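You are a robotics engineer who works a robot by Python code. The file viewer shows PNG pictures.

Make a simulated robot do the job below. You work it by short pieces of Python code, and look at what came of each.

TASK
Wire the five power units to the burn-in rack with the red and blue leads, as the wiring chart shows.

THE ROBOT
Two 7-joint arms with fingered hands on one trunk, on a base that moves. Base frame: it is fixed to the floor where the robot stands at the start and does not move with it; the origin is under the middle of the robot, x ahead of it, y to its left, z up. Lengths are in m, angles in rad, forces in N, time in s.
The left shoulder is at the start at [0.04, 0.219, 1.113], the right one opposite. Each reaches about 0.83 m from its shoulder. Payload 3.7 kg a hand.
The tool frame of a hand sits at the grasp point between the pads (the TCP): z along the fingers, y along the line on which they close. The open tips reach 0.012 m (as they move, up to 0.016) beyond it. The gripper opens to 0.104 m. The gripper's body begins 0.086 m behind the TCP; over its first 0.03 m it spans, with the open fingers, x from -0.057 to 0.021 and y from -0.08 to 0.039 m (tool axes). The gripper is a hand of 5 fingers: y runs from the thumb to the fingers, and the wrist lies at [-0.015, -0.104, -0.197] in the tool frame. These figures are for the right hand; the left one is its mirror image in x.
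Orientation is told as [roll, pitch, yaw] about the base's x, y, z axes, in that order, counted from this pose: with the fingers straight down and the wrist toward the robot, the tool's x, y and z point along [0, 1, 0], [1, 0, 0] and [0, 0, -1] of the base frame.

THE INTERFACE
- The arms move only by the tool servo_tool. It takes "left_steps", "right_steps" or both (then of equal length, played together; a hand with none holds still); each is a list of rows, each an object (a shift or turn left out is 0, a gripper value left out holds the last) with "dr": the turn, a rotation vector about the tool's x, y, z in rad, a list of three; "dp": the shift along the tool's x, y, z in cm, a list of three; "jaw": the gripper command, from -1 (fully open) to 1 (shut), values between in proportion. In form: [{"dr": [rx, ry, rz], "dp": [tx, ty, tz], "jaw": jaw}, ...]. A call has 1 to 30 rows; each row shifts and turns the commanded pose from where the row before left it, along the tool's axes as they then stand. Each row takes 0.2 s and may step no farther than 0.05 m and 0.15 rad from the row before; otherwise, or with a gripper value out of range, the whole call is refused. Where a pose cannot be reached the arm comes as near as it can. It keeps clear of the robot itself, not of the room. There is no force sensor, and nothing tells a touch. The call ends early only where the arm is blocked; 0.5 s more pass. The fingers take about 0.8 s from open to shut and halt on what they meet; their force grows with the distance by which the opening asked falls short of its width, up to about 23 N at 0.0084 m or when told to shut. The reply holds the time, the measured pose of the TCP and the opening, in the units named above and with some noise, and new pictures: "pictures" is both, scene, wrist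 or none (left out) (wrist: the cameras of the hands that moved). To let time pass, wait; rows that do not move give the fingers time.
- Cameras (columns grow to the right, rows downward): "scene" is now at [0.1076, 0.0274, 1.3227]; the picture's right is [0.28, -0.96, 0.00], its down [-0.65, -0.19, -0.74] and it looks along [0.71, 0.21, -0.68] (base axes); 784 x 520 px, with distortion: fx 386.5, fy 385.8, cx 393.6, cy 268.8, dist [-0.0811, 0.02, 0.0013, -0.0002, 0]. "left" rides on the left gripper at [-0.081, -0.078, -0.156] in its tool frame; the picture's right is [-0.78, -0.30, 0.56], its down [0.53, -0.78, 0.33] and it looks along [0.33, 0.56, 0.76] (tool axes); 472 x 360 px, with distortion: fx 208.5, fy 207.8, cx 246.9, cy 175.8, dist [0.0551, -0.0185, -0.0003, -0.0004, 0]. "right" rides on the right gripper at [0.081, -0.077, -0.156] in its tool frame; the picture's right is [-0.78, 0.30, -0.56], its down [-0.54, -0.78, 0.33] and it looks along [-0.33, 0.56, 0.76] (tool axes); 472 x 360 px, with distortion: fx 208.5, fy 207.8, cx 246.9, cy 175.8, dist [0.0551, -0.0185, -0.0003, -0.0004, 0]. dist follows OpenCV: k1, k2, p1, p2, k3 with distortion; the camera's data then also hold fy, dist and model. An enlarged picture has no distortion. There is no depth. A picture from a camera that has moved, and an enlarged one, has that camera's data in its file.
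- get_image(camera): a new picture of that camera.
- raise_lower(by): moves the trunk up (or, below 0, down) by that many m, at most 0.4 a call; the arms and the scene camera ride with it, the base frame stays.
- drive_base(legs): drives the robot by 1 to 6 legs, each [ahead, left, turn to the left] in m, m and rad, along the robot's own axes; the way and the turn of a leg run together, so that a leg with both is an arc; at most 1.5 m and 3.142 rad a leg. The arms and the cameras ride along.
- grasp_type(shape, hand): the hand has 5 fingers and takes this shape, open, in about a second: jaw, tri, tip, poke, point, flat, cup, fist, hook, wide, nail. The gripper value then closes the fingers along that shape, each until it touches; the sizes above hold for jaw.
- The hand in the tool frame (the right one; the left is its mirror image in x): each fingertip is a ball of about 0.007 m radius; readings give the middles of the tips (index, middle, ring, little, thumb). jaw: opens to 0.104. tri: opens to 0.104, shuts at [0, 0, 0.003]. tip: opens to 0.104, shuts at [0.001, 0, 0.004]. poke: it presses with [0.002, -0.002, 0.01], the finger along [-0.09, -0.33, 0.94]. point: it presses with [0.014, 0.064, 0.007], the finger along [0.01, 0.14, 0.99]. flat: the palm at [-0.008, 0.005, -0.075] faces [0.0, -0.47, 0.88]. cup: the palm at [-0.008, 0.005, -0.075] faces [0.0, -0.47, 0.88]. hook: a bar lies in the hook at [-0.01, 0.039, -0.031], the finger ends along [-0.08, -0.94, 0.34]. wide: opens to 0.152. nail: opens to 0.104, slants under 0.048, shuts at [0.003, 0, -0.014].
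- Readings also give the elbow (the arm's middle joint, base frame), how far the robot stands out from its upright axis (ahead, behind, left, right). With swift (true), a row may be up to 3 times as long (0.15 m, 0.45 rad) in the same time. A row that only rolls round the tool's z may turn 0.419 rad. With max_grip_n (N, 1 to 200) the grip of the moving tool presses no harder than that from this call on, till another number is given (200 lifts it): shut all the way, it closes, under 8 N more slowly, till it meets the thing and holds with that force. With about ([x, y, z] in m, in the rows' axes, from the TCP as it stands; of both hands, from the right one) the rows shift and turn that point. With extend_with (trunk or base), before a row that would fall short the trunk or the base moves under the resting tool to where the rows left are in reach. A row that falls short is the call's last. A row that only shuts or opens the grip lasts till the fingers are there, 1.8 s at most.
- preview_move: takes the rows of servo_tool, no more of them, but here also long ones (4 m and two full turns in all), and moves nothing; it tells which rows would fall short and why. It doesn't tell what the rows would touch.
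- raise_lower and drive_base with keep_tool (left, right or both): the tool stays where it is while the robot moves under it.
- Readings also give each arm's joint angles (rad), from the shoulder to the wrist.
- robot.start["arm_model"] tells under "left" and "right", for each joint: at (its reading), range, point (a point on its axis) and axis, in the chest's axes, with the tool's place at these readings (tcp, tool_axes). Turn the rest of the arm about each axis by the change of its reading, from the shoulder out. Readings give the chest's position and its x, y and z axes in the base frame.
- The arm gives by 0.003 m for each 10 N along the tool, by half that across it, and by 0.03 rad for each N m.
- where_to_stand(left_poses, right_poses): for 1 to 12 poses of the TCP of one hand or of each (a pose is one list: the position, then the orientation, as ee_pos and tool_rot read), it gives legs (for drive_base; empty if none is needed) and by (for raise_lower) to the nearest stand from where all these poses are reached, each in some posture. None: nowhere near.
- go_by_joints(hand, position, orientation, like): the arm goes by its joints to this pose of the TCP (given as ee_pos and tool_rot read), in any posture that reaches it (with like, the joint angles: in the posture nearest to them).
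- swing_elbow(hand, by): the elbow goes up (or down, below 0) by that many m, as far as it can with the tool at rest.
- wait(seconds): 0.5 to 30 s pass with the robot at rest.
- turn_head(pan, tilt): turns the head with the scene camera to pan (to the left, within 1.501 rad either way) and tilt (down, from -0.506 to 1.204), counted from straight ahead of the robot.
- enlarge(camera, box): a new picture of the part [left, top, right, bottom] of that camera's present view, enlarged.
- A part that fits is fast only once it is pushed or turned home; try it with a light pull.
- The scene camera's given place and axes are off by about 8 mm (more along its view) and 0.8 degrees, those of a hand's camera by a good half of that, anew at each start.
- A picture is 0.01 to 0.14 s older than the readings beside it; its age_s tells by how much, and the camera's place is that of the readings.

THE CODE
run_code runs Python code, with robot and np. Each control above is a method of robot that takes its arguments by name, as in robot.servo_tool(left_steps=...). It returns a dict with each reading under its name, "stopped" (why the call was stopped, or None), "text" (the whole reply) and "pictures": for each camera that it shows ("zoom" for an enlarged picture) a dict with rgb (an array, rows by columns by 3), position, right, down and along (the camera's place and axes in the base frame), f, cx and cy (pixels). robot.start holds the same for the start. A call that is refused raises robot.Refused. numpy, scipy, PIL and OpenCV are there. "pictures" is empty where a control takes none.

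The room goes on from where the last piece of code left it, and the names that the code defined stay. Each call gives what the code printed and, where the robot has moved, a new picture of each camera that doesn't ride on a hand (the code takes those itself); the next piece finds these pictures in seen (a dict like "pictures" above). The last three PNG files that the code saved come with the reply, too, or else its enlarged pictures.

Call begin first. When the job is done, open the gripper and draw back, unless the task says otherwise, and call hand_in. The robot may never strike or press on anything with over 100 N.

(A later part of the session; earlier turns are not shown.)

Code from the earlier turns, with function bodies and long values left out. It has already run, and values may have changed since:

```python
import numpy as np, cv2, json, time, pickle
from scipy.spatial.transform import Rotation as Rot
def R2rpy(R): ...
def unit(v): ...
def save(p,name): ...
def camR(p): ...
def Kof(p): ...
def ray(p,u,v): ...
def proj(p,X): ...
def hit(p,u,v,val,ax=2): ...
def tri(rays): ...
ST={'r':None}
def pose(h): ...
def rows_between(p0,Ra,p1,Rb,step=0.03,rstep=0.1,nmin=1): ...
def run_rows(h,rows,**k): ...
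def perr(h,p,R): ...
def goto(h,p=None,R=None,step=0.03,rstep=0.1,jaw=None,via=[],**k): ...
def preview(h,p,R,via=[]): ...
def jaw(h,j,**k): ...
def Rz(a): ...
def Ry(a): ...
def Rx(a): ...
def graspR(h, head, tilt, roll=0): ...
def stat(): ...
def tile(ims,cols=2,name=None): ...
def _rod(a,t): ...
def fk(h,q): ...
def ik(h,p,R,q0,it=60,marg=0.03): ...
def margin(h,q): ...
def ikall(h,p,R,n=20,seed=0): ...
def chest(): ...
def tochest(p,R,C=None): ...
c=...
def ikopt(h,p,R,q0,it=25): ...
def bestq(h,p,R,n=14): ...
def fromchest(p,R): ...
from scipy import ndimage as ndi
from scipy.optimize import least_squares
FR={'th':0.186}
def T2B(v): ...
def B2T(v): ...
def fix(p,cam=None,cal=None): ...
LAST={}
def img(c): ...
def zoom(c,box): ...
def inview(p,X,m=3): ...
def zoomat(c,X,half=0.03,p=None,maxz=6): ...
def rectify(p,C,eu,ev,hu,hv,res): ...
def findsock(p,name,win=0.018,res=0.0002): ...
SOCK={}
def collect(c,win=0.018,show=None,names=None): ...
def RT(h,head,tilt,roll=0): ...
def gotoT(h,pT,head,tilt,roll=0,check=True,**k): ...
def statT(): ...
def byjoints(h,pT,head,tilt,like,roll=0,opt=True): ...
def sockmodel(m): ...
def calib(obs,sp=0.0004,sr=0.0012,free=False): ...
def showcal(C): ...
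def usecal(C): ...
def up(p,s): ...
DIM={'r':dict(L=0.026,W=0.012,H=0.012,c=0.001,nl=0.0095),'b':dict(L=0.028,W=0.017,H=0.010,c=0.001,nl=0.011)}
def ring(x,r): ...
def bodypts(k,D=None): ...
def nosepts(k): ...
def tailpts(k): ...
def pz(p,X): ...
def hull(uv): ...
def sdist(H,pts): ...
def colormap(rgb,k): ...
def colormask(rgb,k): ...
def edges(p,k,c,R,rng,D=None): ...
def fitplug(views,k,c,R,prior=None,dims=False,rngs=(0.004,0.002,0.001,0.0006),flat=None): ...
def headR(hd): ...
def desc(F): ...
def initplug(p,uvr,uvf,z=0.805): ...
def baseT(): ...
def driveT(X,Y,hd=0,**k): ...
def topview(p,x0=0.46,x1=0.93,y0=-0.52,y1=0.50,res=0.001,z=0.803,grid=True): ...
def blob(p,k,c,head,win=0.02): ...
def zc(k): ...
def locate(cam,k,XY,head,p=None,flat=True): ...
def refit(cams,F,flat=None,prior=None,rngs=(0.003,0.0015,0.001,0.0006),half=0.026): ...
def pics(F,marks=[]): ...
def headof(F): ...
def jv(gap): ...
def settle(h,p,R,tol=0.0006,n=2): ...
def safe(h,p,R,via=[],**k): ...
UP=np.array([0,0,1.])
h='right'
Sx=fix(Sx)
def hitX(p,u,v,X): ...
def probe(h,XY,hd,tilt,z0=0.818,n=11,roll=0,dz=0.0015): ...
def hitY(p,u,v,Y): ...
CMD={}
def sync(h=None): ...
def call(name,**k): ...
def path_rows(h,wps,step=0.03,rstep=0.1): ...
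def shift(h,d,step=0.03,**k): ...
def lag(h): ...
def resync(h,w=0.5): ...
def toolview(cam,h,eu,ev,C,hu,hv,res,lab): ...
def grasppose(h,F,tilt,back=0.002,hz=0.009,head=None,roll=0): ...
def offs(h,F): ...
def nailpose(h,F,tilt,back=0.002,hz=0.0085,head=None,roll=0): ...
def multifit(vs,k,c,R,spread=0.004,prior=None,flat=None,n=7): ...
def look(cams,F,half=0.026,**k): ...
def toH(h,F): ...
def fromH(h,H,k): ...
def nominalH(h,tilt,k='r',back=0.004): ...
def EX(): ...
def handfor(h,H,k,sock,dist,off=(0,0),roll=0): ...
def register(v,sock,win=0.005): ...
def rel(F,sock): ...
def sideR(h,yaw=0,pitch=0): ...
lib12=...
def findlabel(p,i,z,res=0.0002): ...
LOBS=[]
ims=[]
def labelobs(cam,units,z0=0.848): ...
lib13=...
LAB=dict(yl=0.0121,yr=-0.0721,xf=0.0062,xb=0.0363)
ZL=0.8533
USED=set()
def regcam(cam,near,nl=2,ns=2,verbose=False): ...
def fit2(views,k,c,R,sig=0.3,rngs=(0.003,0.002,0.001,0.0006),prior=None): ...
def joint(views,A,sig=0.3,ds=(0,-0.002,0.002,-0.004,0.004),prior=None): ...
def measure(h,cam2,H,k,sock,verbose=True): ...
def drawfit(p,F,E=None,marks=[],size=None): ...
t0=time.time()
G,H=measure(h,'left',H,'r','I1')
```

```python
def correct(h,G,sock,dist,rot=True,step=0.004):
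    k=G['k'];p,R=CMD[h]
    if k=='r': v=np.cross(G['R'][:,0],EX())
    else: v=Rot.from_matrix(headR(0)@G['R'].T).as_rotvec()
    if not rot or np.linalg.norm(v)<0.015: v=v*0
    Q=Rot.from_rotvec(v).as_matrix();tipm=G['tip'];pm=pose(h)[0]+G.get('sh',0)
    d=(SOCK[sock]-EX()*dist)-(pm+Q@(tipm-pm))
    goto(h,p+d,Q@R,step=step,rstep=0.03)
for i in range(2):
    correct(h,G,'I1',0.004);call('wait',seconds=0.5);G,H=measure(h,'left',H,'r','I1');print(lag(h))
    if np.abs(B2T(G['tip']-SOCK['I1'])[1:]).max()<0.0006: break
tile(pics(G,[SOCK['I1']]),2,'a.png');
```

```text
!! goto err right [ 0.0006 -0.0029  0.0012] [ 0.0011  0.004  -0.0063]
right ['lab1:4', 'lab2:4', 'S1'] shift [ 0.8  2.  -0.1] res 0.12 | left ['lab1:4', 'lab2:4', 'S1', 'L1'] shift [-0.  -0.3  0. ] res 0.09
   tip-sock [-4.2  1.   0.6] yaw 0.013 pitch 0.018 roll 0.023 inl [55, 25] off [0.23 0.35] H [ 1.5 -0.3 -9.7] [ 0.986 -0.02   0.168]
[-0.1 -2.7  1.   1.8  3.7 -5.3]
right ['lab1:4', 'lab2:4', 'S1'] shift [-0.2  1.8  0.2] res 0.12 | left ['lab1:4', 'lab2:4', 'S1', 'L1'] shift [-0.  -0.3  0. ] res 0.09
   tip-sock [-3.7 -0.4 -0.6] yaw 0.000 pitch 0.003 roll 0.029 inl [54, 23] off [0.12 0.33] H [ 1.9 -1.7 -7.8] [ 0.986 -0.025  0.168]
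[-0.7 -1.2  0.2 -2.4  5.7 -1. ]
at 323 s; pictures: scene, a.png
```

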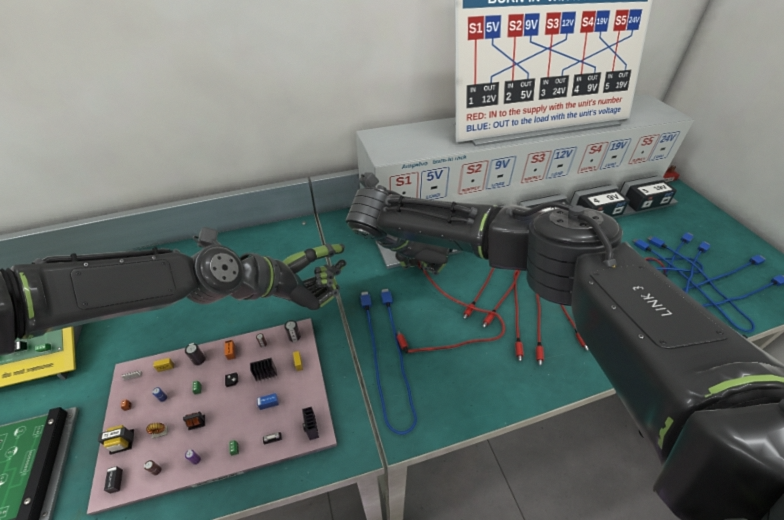

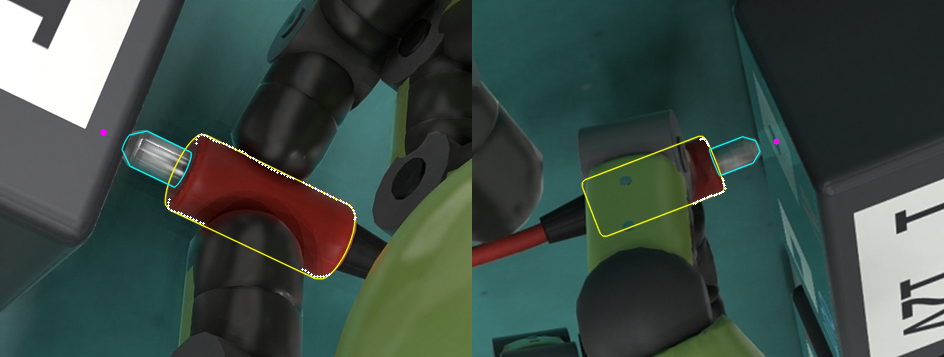

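```python
ims=[]
for d in [(0.007,0.0002,0.0003),(0.004,0,0),(0.003,0,0)]:
    shift(h,T2B(d),step=0.002);call('wait',seconds=0.5);G,Hx=measure(h,'left',H,'r','I1');print(lag(h),ST['r']['right_finger_gap']);ims+=pics(G,[SOCK['I1']])
    if np.linalg.norm(Hx[0]-H[0])>0.004: break
tile(ims,2,'a.png');
```

```text
right ['lab1:3', 'lab2:4', 'S1'] shift [ 0.9  2.8 -0.6] res 0.13 | left ['lab1:4', 'lab2:4', 'S1', 'L1'] shift [ 0.  -0.3  0. ] res 0.09
   tip-sock [ 0.7 -2.1 -4.5] yaw -0.073 pitch -0.208 roll 0.026 inl [58, 5] off [0.37 0.19] H [-0.1  0.7 -8.5] [0.928 0.048 0.37 ]
[ 0.3 -2.2 -0.6 -3.4  5.7 -1. ] 0.0047
right ['lab1:4', 'lab2:4', 'S1'] shift [-1.5  2.5  0.2] res 0.13 | left ['lab1:4', 'lab2:4', 'S1', 'L1'] shift [-0.  -0.   0.2] res 0.75
   tip-sock [ 3.2 -0.6 -1.3] yaw -0.004 pitch -0.091 roll 0.036 inl [48, 23] off [0.18 0.51] H [ 2.3 -0.2 -9.4] [ 0.966 -0.02   0.259]
[ 2.1 -1.6  0.7 -2.4  5.7 -1. ] 0.0042
right ['lab1:4', 'lab2:4', 'S1'] shift [ 0.5  1.3 -0.2] res 0.13 | left ['lab1:4', 'lab2:4', 'S1', 'L1'] shift [0.2 1.5 0.4] res 4.20
   tip-sock [  0.8  -4.8 -10.6] yaw -0.021 pitch -0.190 roll 0.020 inl [63, 1] off [-0.03 -0.05] H [-4.9  1.7 -2.5] [ 0.936 -0.003  0.351]
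[ 3.2 -0.8 -0.5 -3.5  3.7 -1. ] 0.0042
at 327 s; pictures: scene, a.png
```

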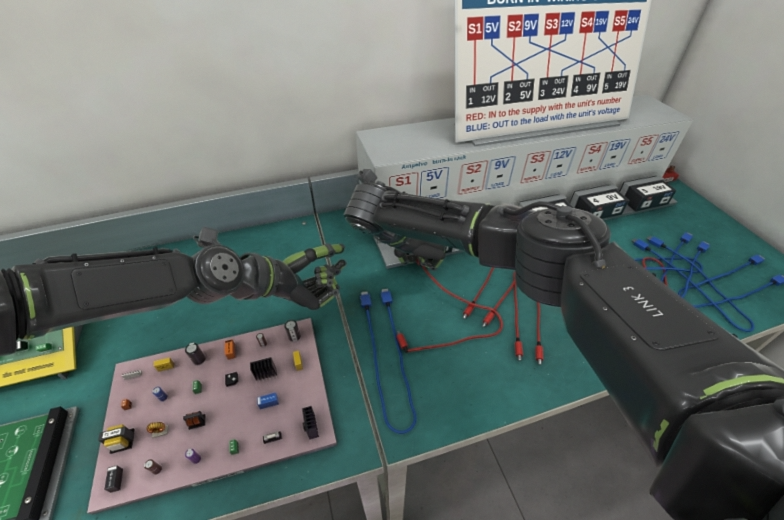

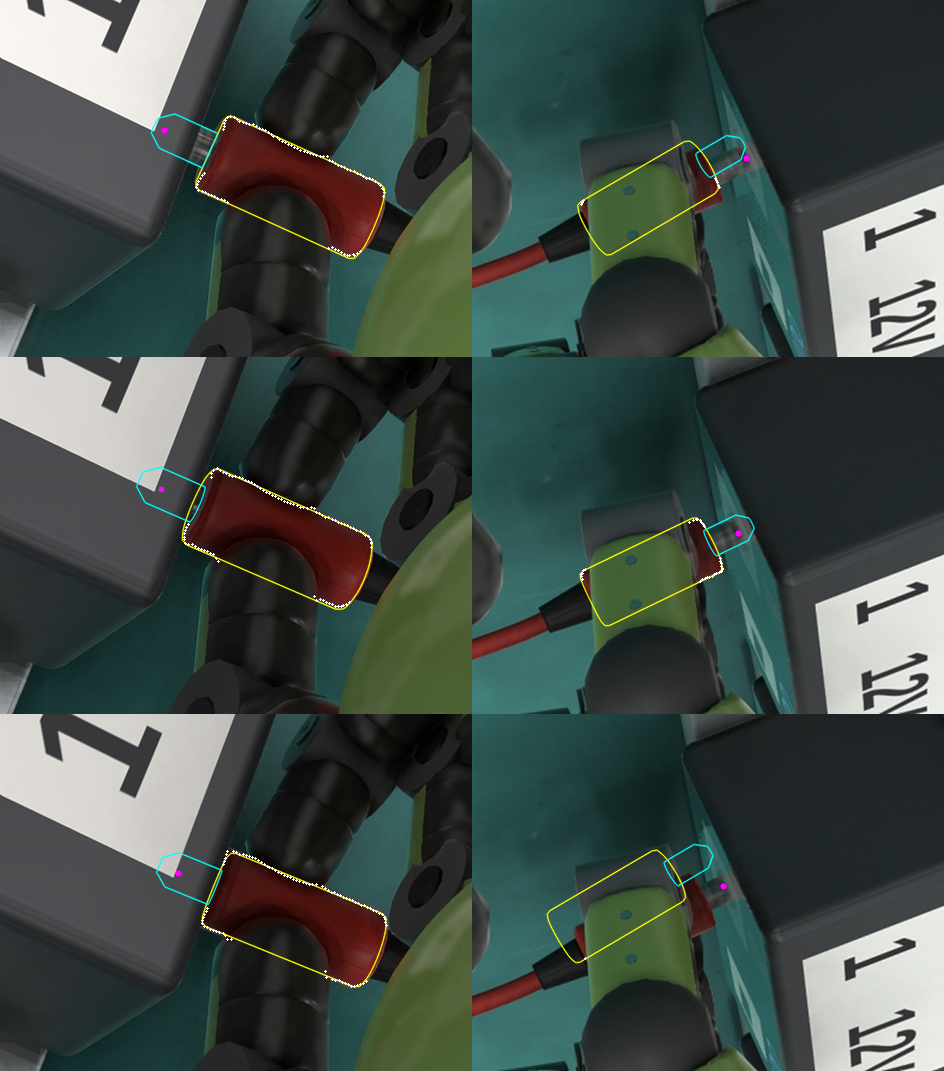

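```python
def bright(im,g=0.65): return (255*(im/255.)**g).astype(np.uint8)
def sidepic(cam,sock,half=0.018):
    v=zoomat(cam,SOCK[sock]-EX()*0.010,half*1.3,maxz=12)
    # picture laid on the vertical plane through the socket's axis: +X to the right
    im,X=rectify(v,SOCK[sock]-EX()*0.012,EX(),-UP,0.022,0.014,0.0001);im=bright(im)
    for d in range(0,31,5): u=int((0.022+0.012-d*0.001)/0.0001);cv2.line(im,(u,0),(u,14),(255,255,0),1);cv2.putText(im,str(d),(u+2,14),0,0.4,(255,255,0),1)
    cv2.line(im,(340,0),(340,280),(255,0,255),1);cv2.line(im,(340,140),(440,140),(255,0,255),1)
    return im
def tipsx(h): t=ST['r'][h+'_fingertips'];return (np.array([t[0],t[4]])*1000).round(1).tolist()
ims=[sidepic('left','I1')];print(tipsx(h))
for d in [0.003,0.003]:
    shift(h,T2B([d,0,0]),step=0.002);call('wait',seconds=0.5);print(lag(h),ST['r']['right_finger_gap'],tipsx(h));ims.append(sidepic('left','I1'))
tile(ims,3,'a.png');
```

```text
[[3.5, 8.0, -12.5], [2.3, -12.3, -14.5]]
[ 2.4 -1.2  0.5 -2.5  1.7 -0. ] 0.0041 [[3.5, 8.0, -12.5], [2.4, -11.6, -14.6]]
[ 4.1 -1.2  1.2 -2.5  0.7  2. ] 0.0041 [[3.5, 8.0, -12.5], [2.4, -11.6, -14.6]]
at 329 s; pictures: scene, a.png
```

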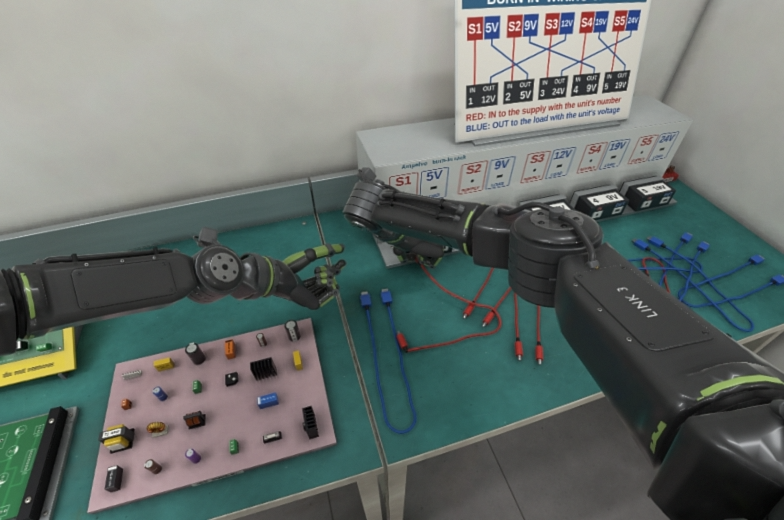

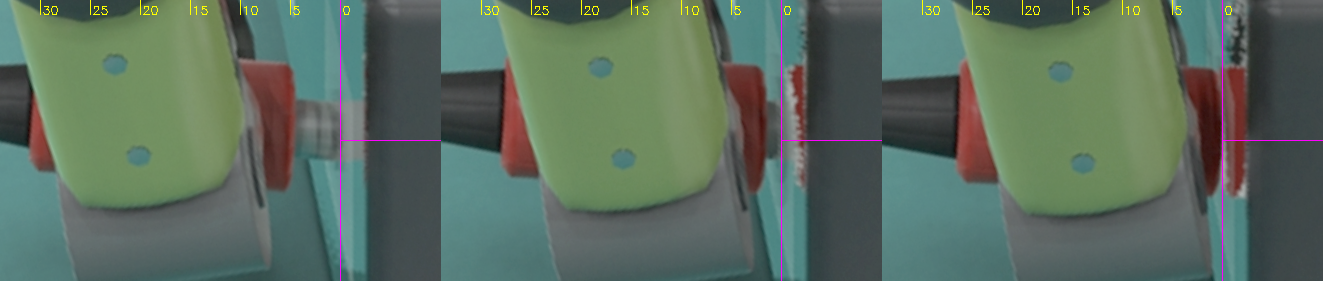

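```python
ims=[]
for d in [0.002,-0.005,-0.002,-0.002]:
    shift(h,T2B([d,0,0]),step=0.002);call('wait',seconds=0.5);print(d,lag(h),ST['r']['right_finger_gap'],tipsx(h));ims.append(sidepic('left','I1'))
tile(ims,4,'a.png');
```

```text
0.002 [ 5.9 -1.   0.1 -2.5  0.7  2. ] 0.0039 [[3.5, 8.0, -12.5], [2.4, -11.6, -14.6]]
-0.005 [ 1.4 -2.4  0.9 -3.5  1.7 -0. ] 0.0037 [[3.5, 8.0, -12.5], [3.1, -11.3, -14.9]]
-0.002 [-0.3 -1.3  0.1 -2.5  1.7  1. ] 0.0034 [[3.5, 8.0, -12.5], [3.1, -11.3, -14.9]]
-0.002 [-2.  -2.5  0.2 -1.5  1.6 -1. ] 0.0033 [[3.5, 8.0, -12.5], [3.5, -11.8, -15.3]]
at 334 s; pictures: scene, a.png
```

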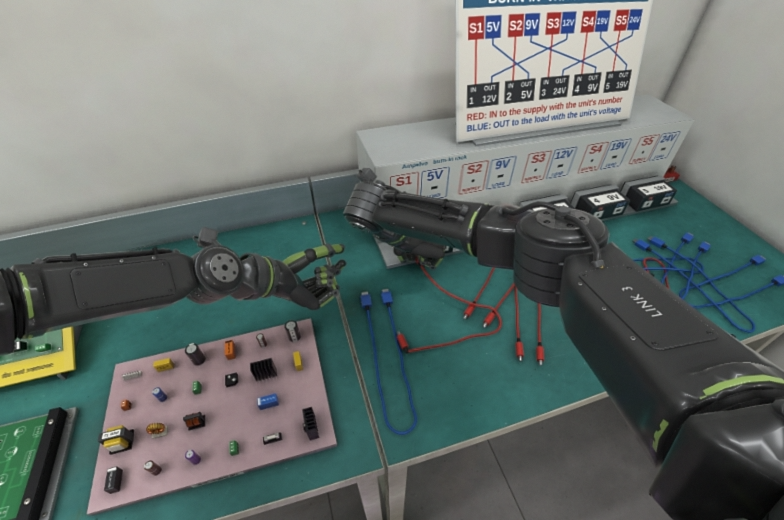

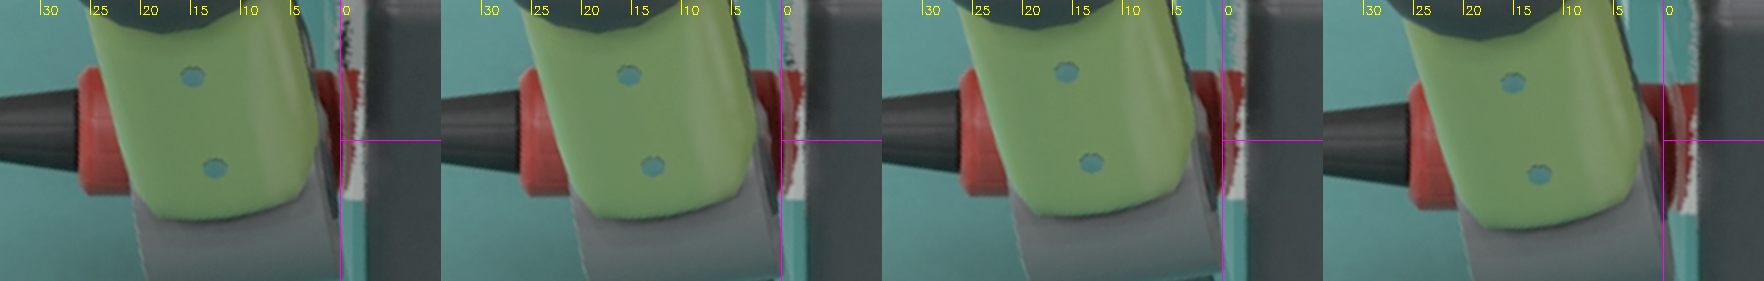

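```python
shift(h,T2B([0.002,0,0]));jaw(h,jv(0.022));call('wait',seconds=0.3)
shift(h,T2B([-0.004,0,0.012]),step=0.004);shift(h,T2B([-0.03,0,0.05]),step=0.015);USED.add('I1')
ims=[sidepic('left','I1')]
resync(h,0.8)
safe('left',CMD['left'][0]+T2B([-0.03,0.12,0.08]),CMD['left'][1])
gotoT(h,[0.74,0.15,0.96],0.6,0.3)
Sx=img('scene');tv=topview(Sx,0.48,0.93,0.0,0.5,0.0007);tile([tv,ims[0]],2,'a.png');
```

```text
Traceback (most recent call last):
  File "code56", line 2, in <module>
    shift(h,T2B([0.002,0,0]));jaw(h,jv(0.022));call('wait',seconds=0.3)
                                               ~~~~^^^^^^^^^^^^^^^^^^^^
Refused: 0.3 is not a number from 0.5 to 30
at 336 s; pictures: scene
```

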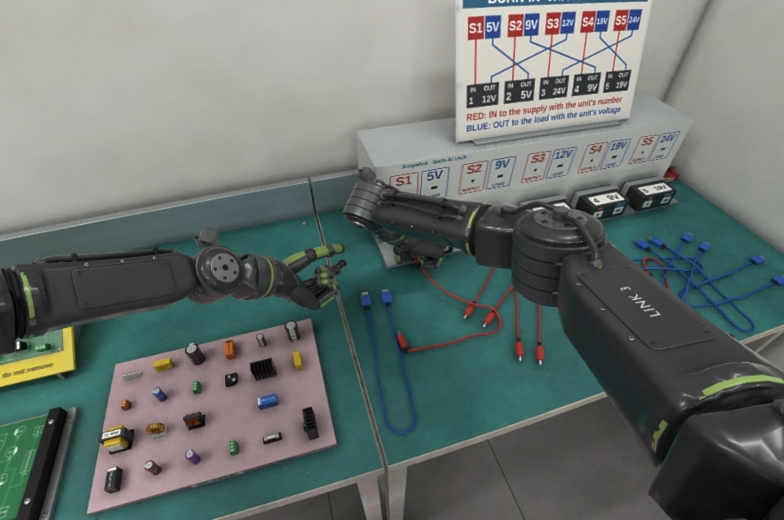

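```python
print(ST['r']['right_finger_gap'])
shift(h,T2B([-0.004,0,0.012]),step=0.004);shift(h,T2B([-0.03,0,0.05]),step=0.015);USED.add('I1')
ims=[sidepic('left','I1')]
resync(h,0.8)
safe('left',CMD['left'][0]+T2B([-0.03,0.12,0.08]),CMD['left'][1])
gotoT(h,[0.74,0.10,0.96],0.6,0.3)
Sx=img('scene');tv=topview(Sx,0.48,0.93,0.0,0.5,0.0008);tile([tv,ims[0]],2,'a.png');
```

```text
0.0239
at 342 s; pictures: scene, a.png
```

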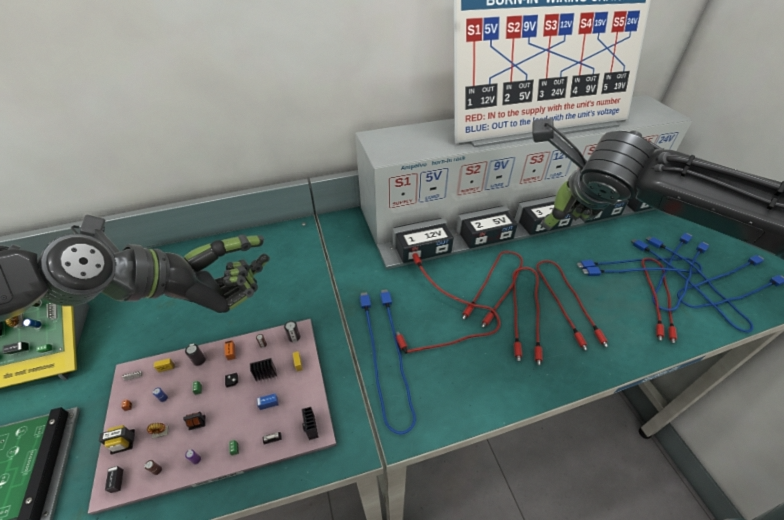

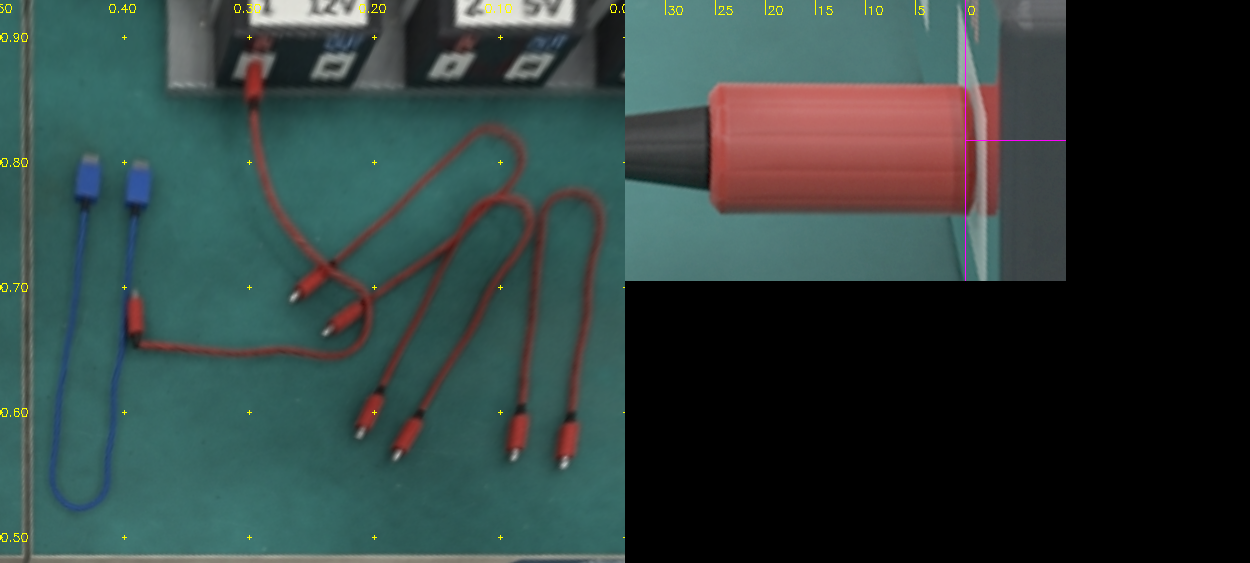

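```python
lib14 = r'''
SHAPE={'left':'nail','right':'nail'}
def shape(h,s,gap):
    if SHAPE[h]!=s: call('grasp_type',shape=s,hand=h);SHAPE[h]=s
    jaw(h,jv(gap),max_grip_n=12)
def tippose(h,F,tilt,back=0.002,hz=0.009,head=None,roll=0):
    hd=headof(F) if head is None else head;R=RT(h,hd,tilt,roll);f=headR(hd)[:,0]
    b=F['c']-f*back;b[2]=0.8+hz
    return b-R@np.array([0.0,0,0.0038]),R
def nailpose(h,F,tilt,back=0.002,hz=0.0085,head=None,roll=0):
    hd=headof(F) if head is None else head;R=RT(h,hd,tilt,roll);f=headR(hd)[:,0]
    b=F['c']-f*back;b[2]=0.8+hz
    return b-R@np.array([0.002 if h=='right' else -0.002,0,-0.0145]),R
def handpic(h,half=0.03):
    p,R=pose(h);return zoomat(h,p+R@[0.003 if h=='right' else -0.003,0,0.008 if SHAPE[h]=='tip' else -0.009],half,maxz=9)
def headnow(h):
    y=B2T(CMD[h][1][:,1])*(1 if h=='left' else -1);return float(np.arctan2(-y[0],y[1]))
def turnto(h,p,R,step=0.03,**k):
    # split big turns so that they go the way of the hand's natural range
    y=B2T(R[:,1])*(1 if h=='left' else -1);s=1 if h=='right' else -1
    wrap=lambda a:(s*a+1.6)%(2*np.pi)-1.6
    a0=wrap(headnow(h));a1=wrap(np.arctan2(-y[0],y[1]));via=list(k.pop('via',[]))
    if abs(a1-a0)>2.0 and not via: via=[((CMD[h][0]+p)/2,Rz(s*(a0-a1)/2)@R)]
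    return safe(h,p,R,via=via,step=step,**k)
def over(h,F,posefn,tilt,hi=0.05,**k):
    p,R=posefn(h,F,tilt,**k)
    if CMD[h][0][2]<p[2]+hi-0.01: shift(h,UP*(p[2]+hi-CMD[h][0][2]))
    turnto(h,p+UP*hi,R);goto(h,p+UP*0.016,R,step=0.02);resync(h,0.5)
    G=look([h],F,flat=zc(F['k']),spread=0.002,n=3)
    if G['inl'][0]<45 or np.linalg.norm(G['c']-F['c'])>0.004: print('own view weak',desc(G));G=F
    return G
def grab_tip(h,F,tilt=0.35,hz=0.0105,back=0.003,gap=None,force=3,head=None):
    shape(h,'tip',gap or DIM[F['k']]['W']+0.008)
    G=over(h,F,tippose,tilt,back=back,hz=hz,head=head);p,R=tippose(h,G,tilt,back=back,hz=hz,head=head)
    goto(h,p,R,step=0.005);r=jaw(h,1,max_grip_n=force);print('tip grab gap',r[h+'_finger_gap'],lag(h));return G
def slide(h,XY,head,tilt=0.35,hz=0.0105,step=0.008):
    R=RT(h,head,tilt);p=T2B([XY[0],XY[1],0.8+hz])-R@np.array([0,0,0.0038]);r=safe(h,p,R,step=step,rstep=0.08);print('slid gap',r[h+'_finger_gap'],lag(h))
def letgo(h,gap=0.022,up=0.05):
    jaw(h,jv(gap),max_grip_n=12);shift(h,UP*up,step=0.02)
'''
open('lib14.py','w').write(lib14); exec(lib14)
F=locate('scene','r',(0.675,0.39),0.0);print(desc(F));ims=pics(F)
G=grab_tip(h,F,hz=0.0125,gap=0.022);ims.append(handpic(h))
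c=B2T(G['c']);slide(h,(c[0]-0.005,c[1]-0.018),0.4,hz=0.0125);shift(h,-UP*0.002);ims.append(handpic(h))
slide(h,(0.65,0.335),1.4);ims.append(handpic(h))
letgo(h);tile(ims,4,'a.png');
```

```text
c [0.6734 0.3918 0.8053] head 0.049 pitch(up) -0.007 roll 0.045 inl [109] rms [0.093]
Traceback (most recent call last):
  File "code58", line 44, in <module>
    G=grab_tip(h,F,hz=0.0125,gap=0.022);ims.append(handpic(h))
RuntimeError: PREVIEW right hand would fall short: row 4 (row 4: joint 6, 7 at its end (1 is at the shoulder); short by 0.011 m and 0.017 rad; another posture of the arm reaches the last pose; with extend_with the robot looks for a place from which the rows are in reach)
at 346 s; pictures: scene, 1002_zoom.png
```

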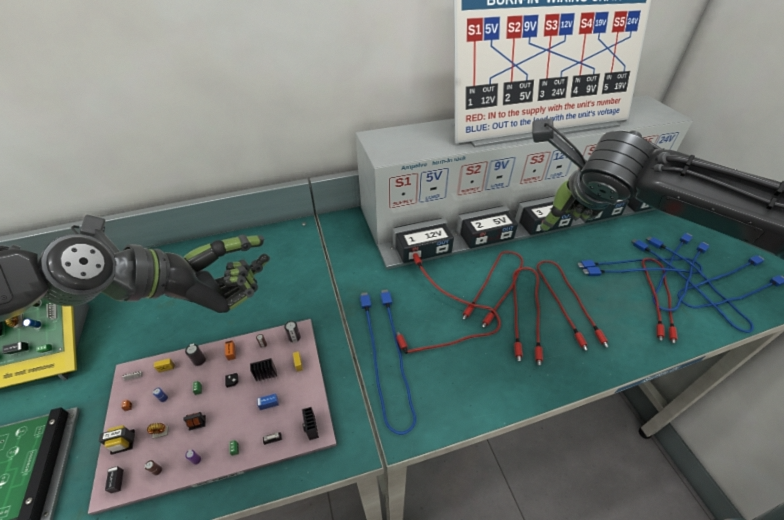

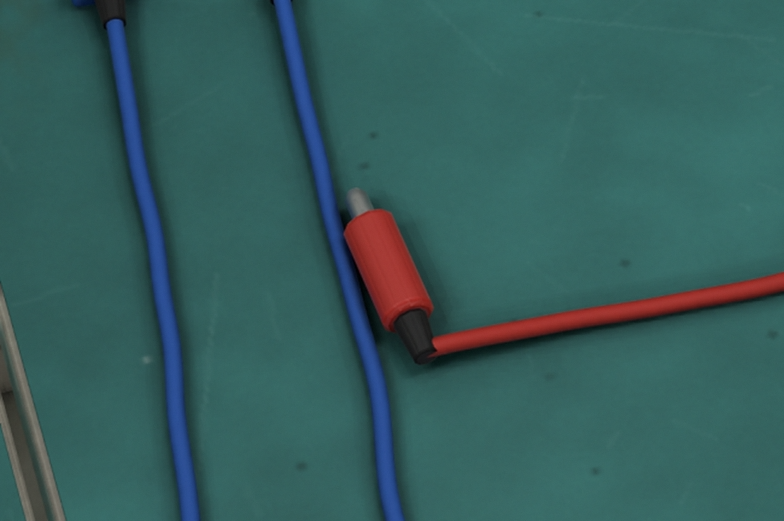

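```python
driveT(0.20,0.63);statT()
F=locate('scene','r',(0.675,0.39),0.0);print(desc(F));ims=pics(F)
G=grab_tip(h,F,hz=0.0125,gap=0.022);ims.append(handpic(h))
c=B2T(G['c']);slide(h,(c[0]-0.005,c[1]-0.018),0.4,hz=0.0125);shift(h,-UP*0.002);ims.append(handpic(h))
slide(h,(0.65,0.335),1.4);ims.append(handpic(h))
letgo(h);tile(ims,4,'a.png');
```

```text
left [0.7554 0.6717 0.9919] head 2.171 tilt -1.571 roll -1.568 gap 0.0199 q [ 1.78  0.73 -2.13  1.71  2.42 -0.31  2.27] elb [0.48 1.05 1.22]
right [0.7246 0.1882 0.9597] head 0.602 tilt 0.299 roll -0.002 gap 0.0223 q [ 1.46  1.3  -1.54  1.81  0.86 -1.22  1.72] elb [0.34 0.11 1.16]
base [0.1963 0.6282] -0.005 out [0.569, 0.334, 0.496, 0.583] chest z 1.1756 t 347.4
c [0.6734 0.3914 0.8054] head 0.049 pitch(up) -0.008 roll -0.001 inl [114] rms [0.07]
tip grab gap 0.0051 [ 0.5 -0.2 -1.1  2.1 -1.9  3.3]
slid gap 0.0048 [ 0.7 -1.6 -1.   4.1  0.7 -6.9]
!! goto err right [-0.0017 -0.0015 -0.0039] [-0.0072  0.0078 -0.0039]
slid gap 0.0049 [-1.9 -1.2 -3.9 -5.6  9.1 -3.9]
at 362 s; pictures: scene, a.png
```

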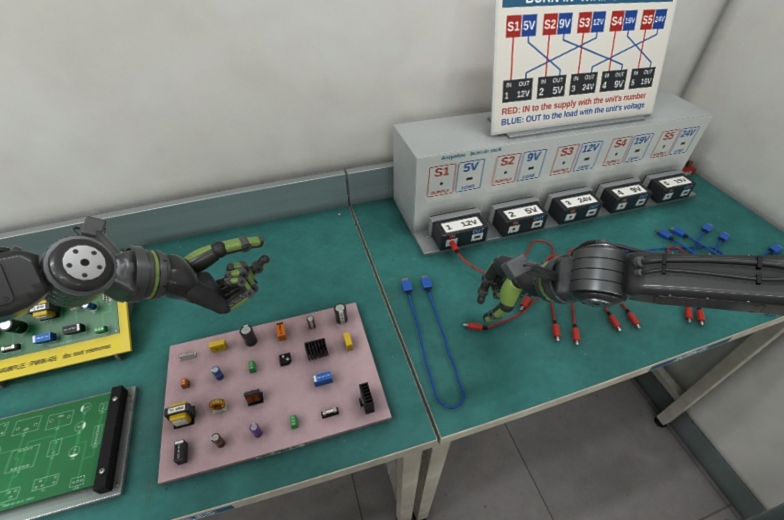

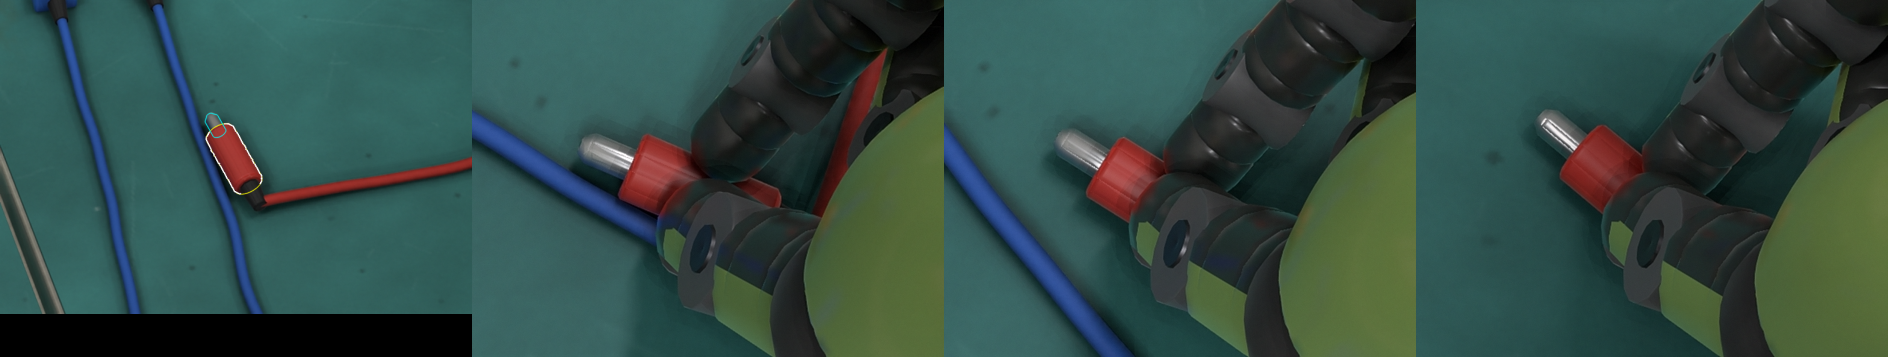

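```python
lib15 = r'''
def hprior(h,k,zt=-0.0085,sig=0.0007):
    p,R=pose(h);xp=0.0025 if h=='right' else -0.0025
    def pr(c,RR):
        cc=R.T@(c-p);ax=R.T@RR[:,0];z=cc[2]+ax[2]*(xp-cc[0])/ax[0];return np.repeat((z-zt)/sig*0.05,30)
    return pr
def inhand(h,k,H,zt=-0.0085):
    A=look([h],fromH(h,H,k),prior=hprior(h,k,zt) if zt else None,spread=0.003);return A,toH(h,A)
def pick(h,F,tilt=0.35,back=0.005,hz=0.0075,force=12,extra=0.010,head=None):
    k=F['k'];shape(h,'nail',DIM[k]['W']+extra)
    G=over(h,F,nailpose,tilt,back=back,head=head);p,R=nailpose(h,G,tilt,back=back,hz=hz,head=head)
    goto(h,p+UP*0.005,R,step=0.006);resync(h,0.5);goto(h,p,R,step=0.003);l0=lag(h);ims=[handpic(h)]
    r=jaw(h,1,max_grip_n=5);r=call('wait',seconds=0.7);g0=r[h+'_finger_gap']
    H=toH(h,G);H[0][1]=-0.001
    r=shift(h,UP*0.024,step=0.008);print('pick lag',l0[:3],'gap',g0,r[h+'_finger_gap'])
    if r[h+'_finger_gap']<0.003: print('LOST');return None,ims+[handpic(h)]
    if force>5: jaw(h,1,max_grip_n=force);call('wait',seconds=0.5)
    A,H=inhand(h,k,H,-0.0085 if k=='r' else None);print(desc(A),offs(h,A));return H,ims+pics(A)
'''
open('lib15.py','w').write(lib15); exec(lib15)
F=locate('scene','r',(0.65,0.345),1.2);print(desc(F))
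H,ims=pick(h,F);tile(pics(F)+ims,3,'a.png');
```

```text
c [0.6518 0.3421 0.8053] head 1.084 pitch(up) -0.002 roll 0.038 inl [116] rms [0.096]
pick lag [ 0.9  0.1 -0.8] gap 0.0066 0.0065
c [0.6493 0.3435 0.8259] head 1.110 pitch(up) -0.033 roll 0.043 inl [72] rms [0.087] plug in tool [ 5.7 -2.2 -7. ] axis [ 0.927 -0.039  0.373]; tips along/side/up [[-5.1, 10.4, 5.4], [-5.6, -11.0, 6.0]] gap 0.0054
at 374 s; pictures: scene, a.png
```

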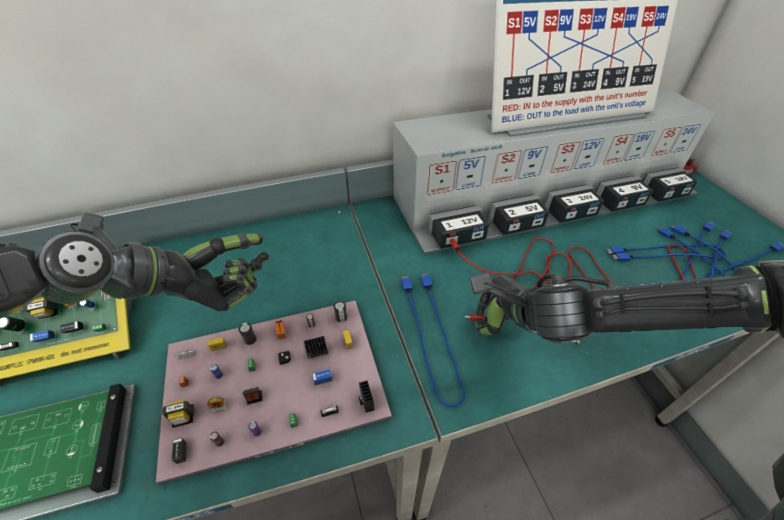

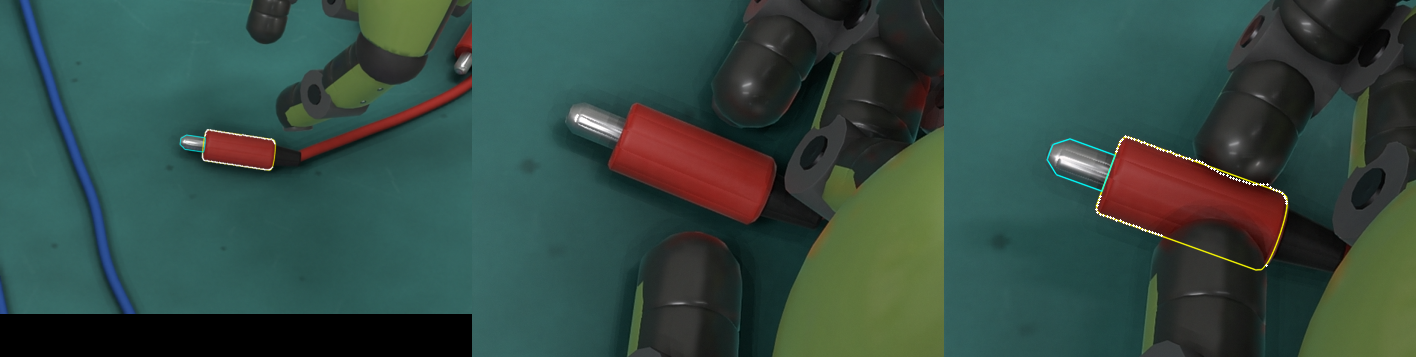

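```python
lib16 = r'''
def other(h): return 'left' if h=='right' else 'right'
def sidepose(hc,sock,dy=0.34,dx=0.03,dz=None,yaw=0.25,pitch=0):
    s=1 if hc=='left' else -1;S=B2T(SOCK[sock]);dz=dz or (0.16 if S[2]<0.87 else 0.125)
    R=sideR(hc,yaw,pitch);return T2B(S+[-dx,s*dy,dz])-R@np.array([-0.081*s,-0.078,-0.156]),R
def sideR(h,yaw=0,pitch=0):
    B=np.array([[-1,0,0],[0,0,-1],[0,-1,0.]]).T if h=='left' else np.array([[1,0,0],[0,0,-1],[0,1,0.]]).T
    s=1 if h=='left' else -1
    return Rz(FR['th']+s*yaw)@Rx(s*pitch)@B
def align(h,H,k,sock,dist=0.004,n=3,tol=0.0007):
    G,H=measure(h,other(h),H,k,sock)
    for i in range(n):
        if G['inl'][1]<12 or G['inl'][0]<35: print('weak fit');break
        correct(h,G,sock,dist);call('wait',seconds=0.5);G,H=measure(h,other(h),H,k,sock)
        e=B2T(G['tip']-SOCK[sock])
        if np.abs(e[1:]).max()<tol: break
    return G,H
'''
open('lib16.py','w').write(lib16); exec(lib16)
shift(h,UP*0.05,step=0.015)
p,R=handfor(h,H,'r','S1',0.04);turnto(h,p,R,via=[(T2B([0.76,0.32,0.925]),Rz(0.4)@R)],step=0.02)
A,H=inhand(h,'r',H);print(rel(A,'S1'),offs(h,A))
safe('left',*sidepose('left','S1'))
p,R=handfor(h,H,'r','S1',0.014);safe(h,p,R,step=0.01);call('wait',seconds=0.5);statT()
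G,H=measure(h,'left',H,'r','S1');tile(pics(G,[SOCK['S1']])+[LAST['right'],LAST['left']],2,'a.png');
```

```text
tip-sock [-38.5  -1.   -1.8] yaw -0.025 pitch -0.015 roll 0.039 inl [66] plug in tool [ 5.8 -1.6 -6.6] axis [ 0.92  -0.015  0.391]; tips along/side/up [[-5.1, 9.8, 5.6], [-6.2, -11.6, 6.2]] gap 0.0054
left [0.8557 0.4768 0.973 ] head 0.295 tilt -1.434 roll -1.565 gap 0.0199 q [ 1.48  0.02 -1.77  0.7   2.45 -0.72  2.08] elb [0.55 0.83 1.14]
right [0.8881 0.3068 0.9198] head -0.017 tilt 0.402 roll -0.002 gap 0.0054 q [ 1.49  0.43 -1.68  0.93  0.85 -1.48  2.32] elb [0.53 0.29 1.14]
base [0.1963 0.628 ] -0.005 out [0.701, 0.338, 0.277, 0.403] chest z 1.1694 t 382.4
right ['lab1:1', 'lab2:4', 'lab3:4'] shift [ 0.2  1.2 -0.1] res 0.10 | left ['lab1:4', 'lab2:3'] shift [ 0.1 -0.4  0.8] res 0.09
   tip-sock [-14.2   1.2   2.1] yaw 0.019 pitch 0.053 roll 0.026 inl [64, 56] off [0.11 0.13] H [ 4.9 -1.9 -8.4] [ 0.939 -0.036  0.342]
at 382 s; pictures: scene, a.png
```

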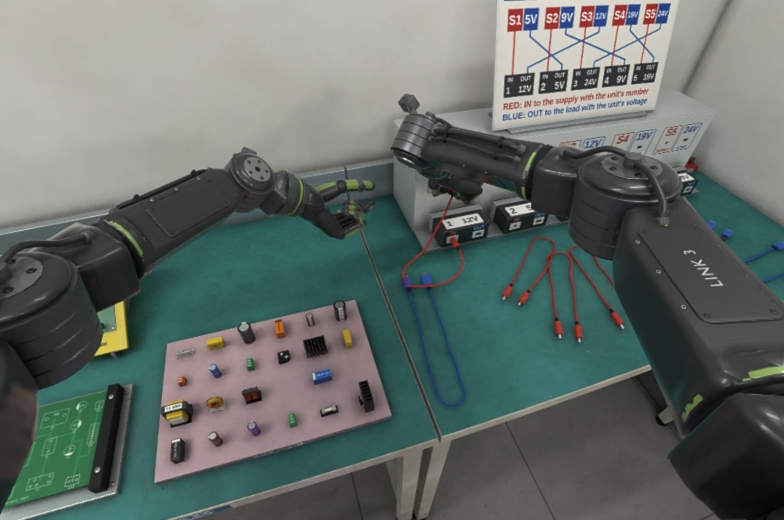

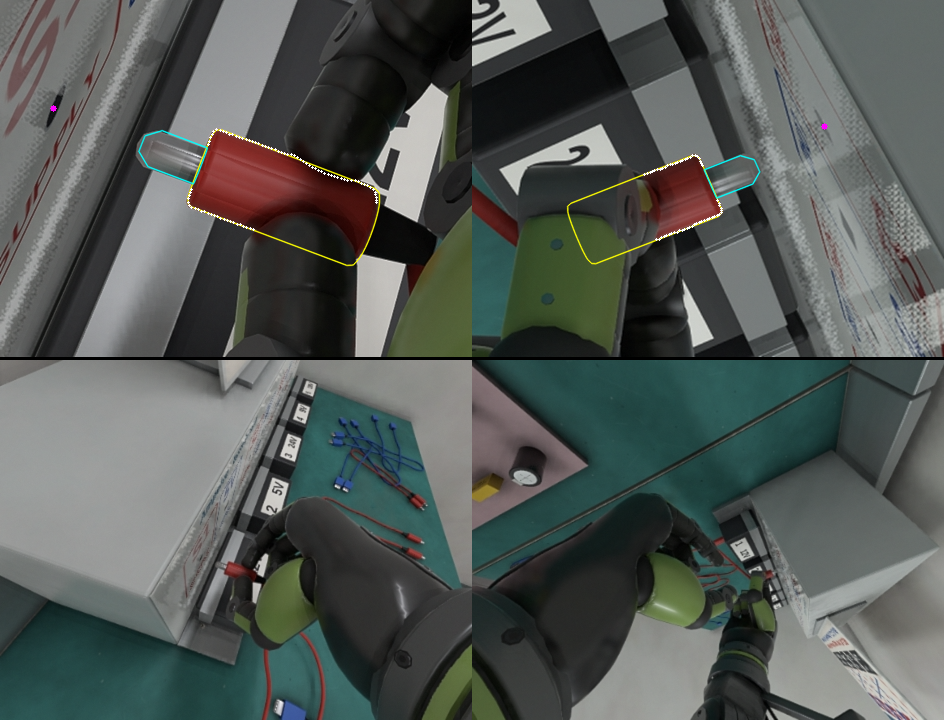

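```python
lib17 = r'''
def bright(im,g=0.65): return (255*(im/255.)**g).astype(np.uint8)
def sidepic(cam,sock,ap=None,lab=''):
    v=zoomat(cam,SOCK[sock]-EX()*0.012,0.024,maxz=10)
    if ap: v=ap(v)
    im,X=rectify(v,SOCK[sock]-EX()*0.014,EX(),-UP,0.022,0.014,0.000125);im=bright(im);u0=int(0.036/0.000125)
    for d in (0,5,9,15,20,26,30): u=u0-d*8;cv2.line(im,(u,0),(u,14),(255,255,0),1);cv2.putText(im,str(d),(u+2,14),0,0.4,(255,255,0),1)
    cv2.line(im,(u0,0),(u0,224),(255,0,255),1);cv2.line(im,(u0,112),(u0+60,112),(255,0,255),1);cv2.putText(im,lab,(2,218),0,0.45,(255,255,0),1)
    return im
def tipsx(h): t=ST['r'][h+'_fingertips'];return (np.array([t[0],t[4]])*1000).round(1).tolist()
def push(h,sock,steps,cam=None,stop=None):
    ims=[];cam=cam or other(h)
    for d in steps:
        shift(h,T2B([d,0,0]),step=0.002);call('wait',seconds=0.5);l=lag(h)
        print('push',d,l[:3],ST['r'][h+'_finger_gap']);ims.append(sidepic(cam,sock,lab='%s %+.0f lag %.1f'%(sock,d*1000,l[0])))
        if stop and l[0]>stop: break
    return ims
def release(h,sock,gap=0.022):
    jaw(h,jv(gap),max_grip_n=12);call('wait',seconds=0.5);print('open',ST['r'][h+'_finger_gap'])
    shift(h,T2B([-0.004,0,0.012]),step=0.004);shift(h,T2B([-0.03,0,0.04]),step=0.015);USED.add(sock);resync(h,0.8)
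    ap,sh,p,i=regcam(other(h),SOCK[sock],ns=1);return sidepic(other(h),sock,ap,lab=sock+' free')
'''
open('lib17.py','w').write(lib17); exec(lib17)
correct(h,G,'S1',0.005);call('wait',seconds=0.5)
G,H=align(h,H,'r','S1');ims=pics(G,[SOCK['S1']]);resync(h,0.7)
ims2=push(h,'S1',[0.007,0.004],stop=3.5)
tile(ims,2,'a.png');tile(ims2,4,'b.png');
```

```text
right ['lab1:0', 'lab2:3', 'lab3:4'] shift [-0.3  0.5 -0.3] res 0.13 | left ['lab1:4', 'lab2:2'] shift [ 0.1 -0.4  0.8] res 0.08
   tip-sock [-4.8  0.4 -0.2] yaw 0.006 pitch 0.013 roll 0.032 inl [67, 50] off [0.04 0.34] H [ 7.5 -2.9 -6.8] [ 0.944 -0.038  0.328]
right ['lab1:0', 'lab2:3', 'lab3:4'] shift [ 0.8  1.2 -0.4] res 0.28 | left ['lab1:4', 'lab2:2'] shift [ 0.1 -0.4  0.8] res 0.08
   tip-sock [-4.7 -0.  -0.3] yaw 0.028 pitch -0.002 roll 0.032 inl [61, 53] off [0.25 0.23] H [ 6.  -1.1 -7.6] [ 0.938 -0.06   0.342]
push 0.007 [ 1.  -0.6 -1.2] 0.0048
push 0.004 [ 0.8 -0.   0.5] 0.0048
at 389 s; pictures: scene, a.png, b.png
```

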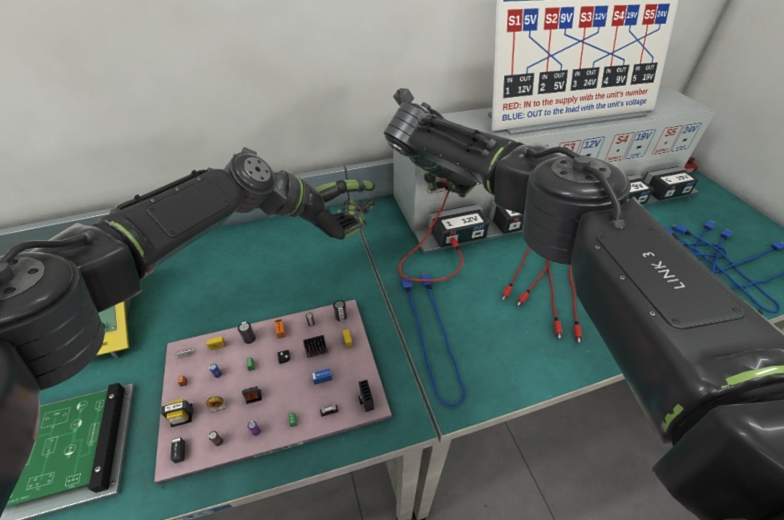

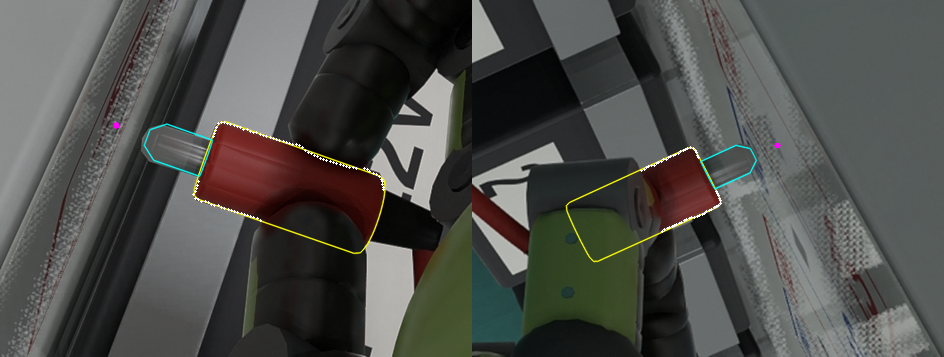

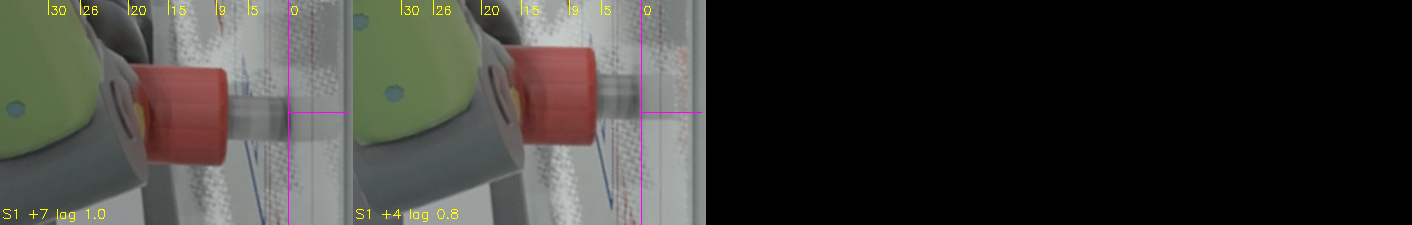

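```python
ims2=push(h,'S1',[0.004,0.003,0.003,0.002],stop=5);tile(ims2,4,'b.png');
```

```text
push 0.004 [1.3 0.7 0.8] 0.0049
push 0.003 [0.9 0.5 0.3] 0.0054
push 0.003 [ 1.1 -0.2  1.8] 0.0055
push 0.002 [1.1 0.6 1.6] 0.0056
at 394 s; pictures: scene, b.png
```

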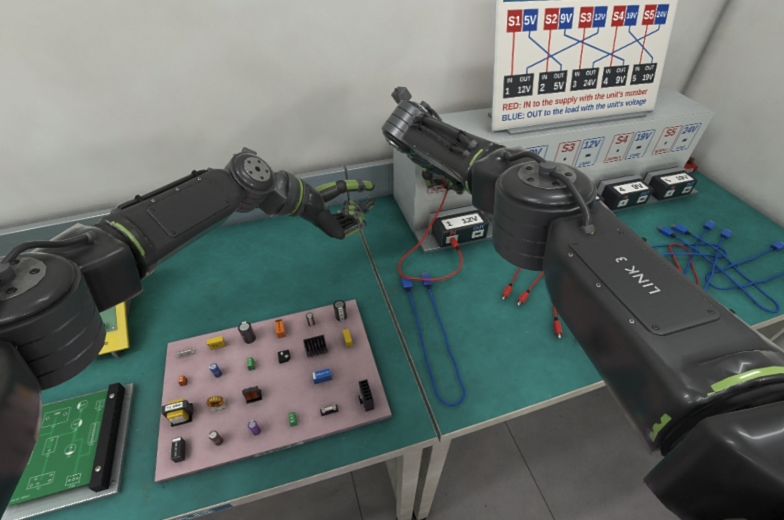

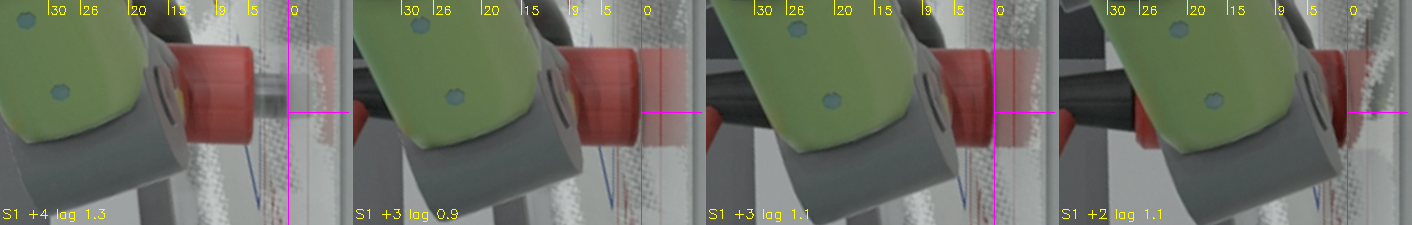

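```python
ims2=push(h,'S1',[-0.003]);ims2.append(release(h,'S1'))
safe('left',CMD['left'][0]+T2B([-0.10,0.15,0.06]),CMD['left'][1])
gotoT(h,[0.74,0.12,0.97],0.6,0.3)
Sx=img('scene');tv=topview(Sx,0.48,0.93,0.0,0.55,0.0008);tile([tv,tile(ims2,1)],2,'a.png');
```

```text
push -0.003 [-1.5  0.5  1.6] 0.0055
open 0.0218
at 405 s; pictures: scene, a.png
```

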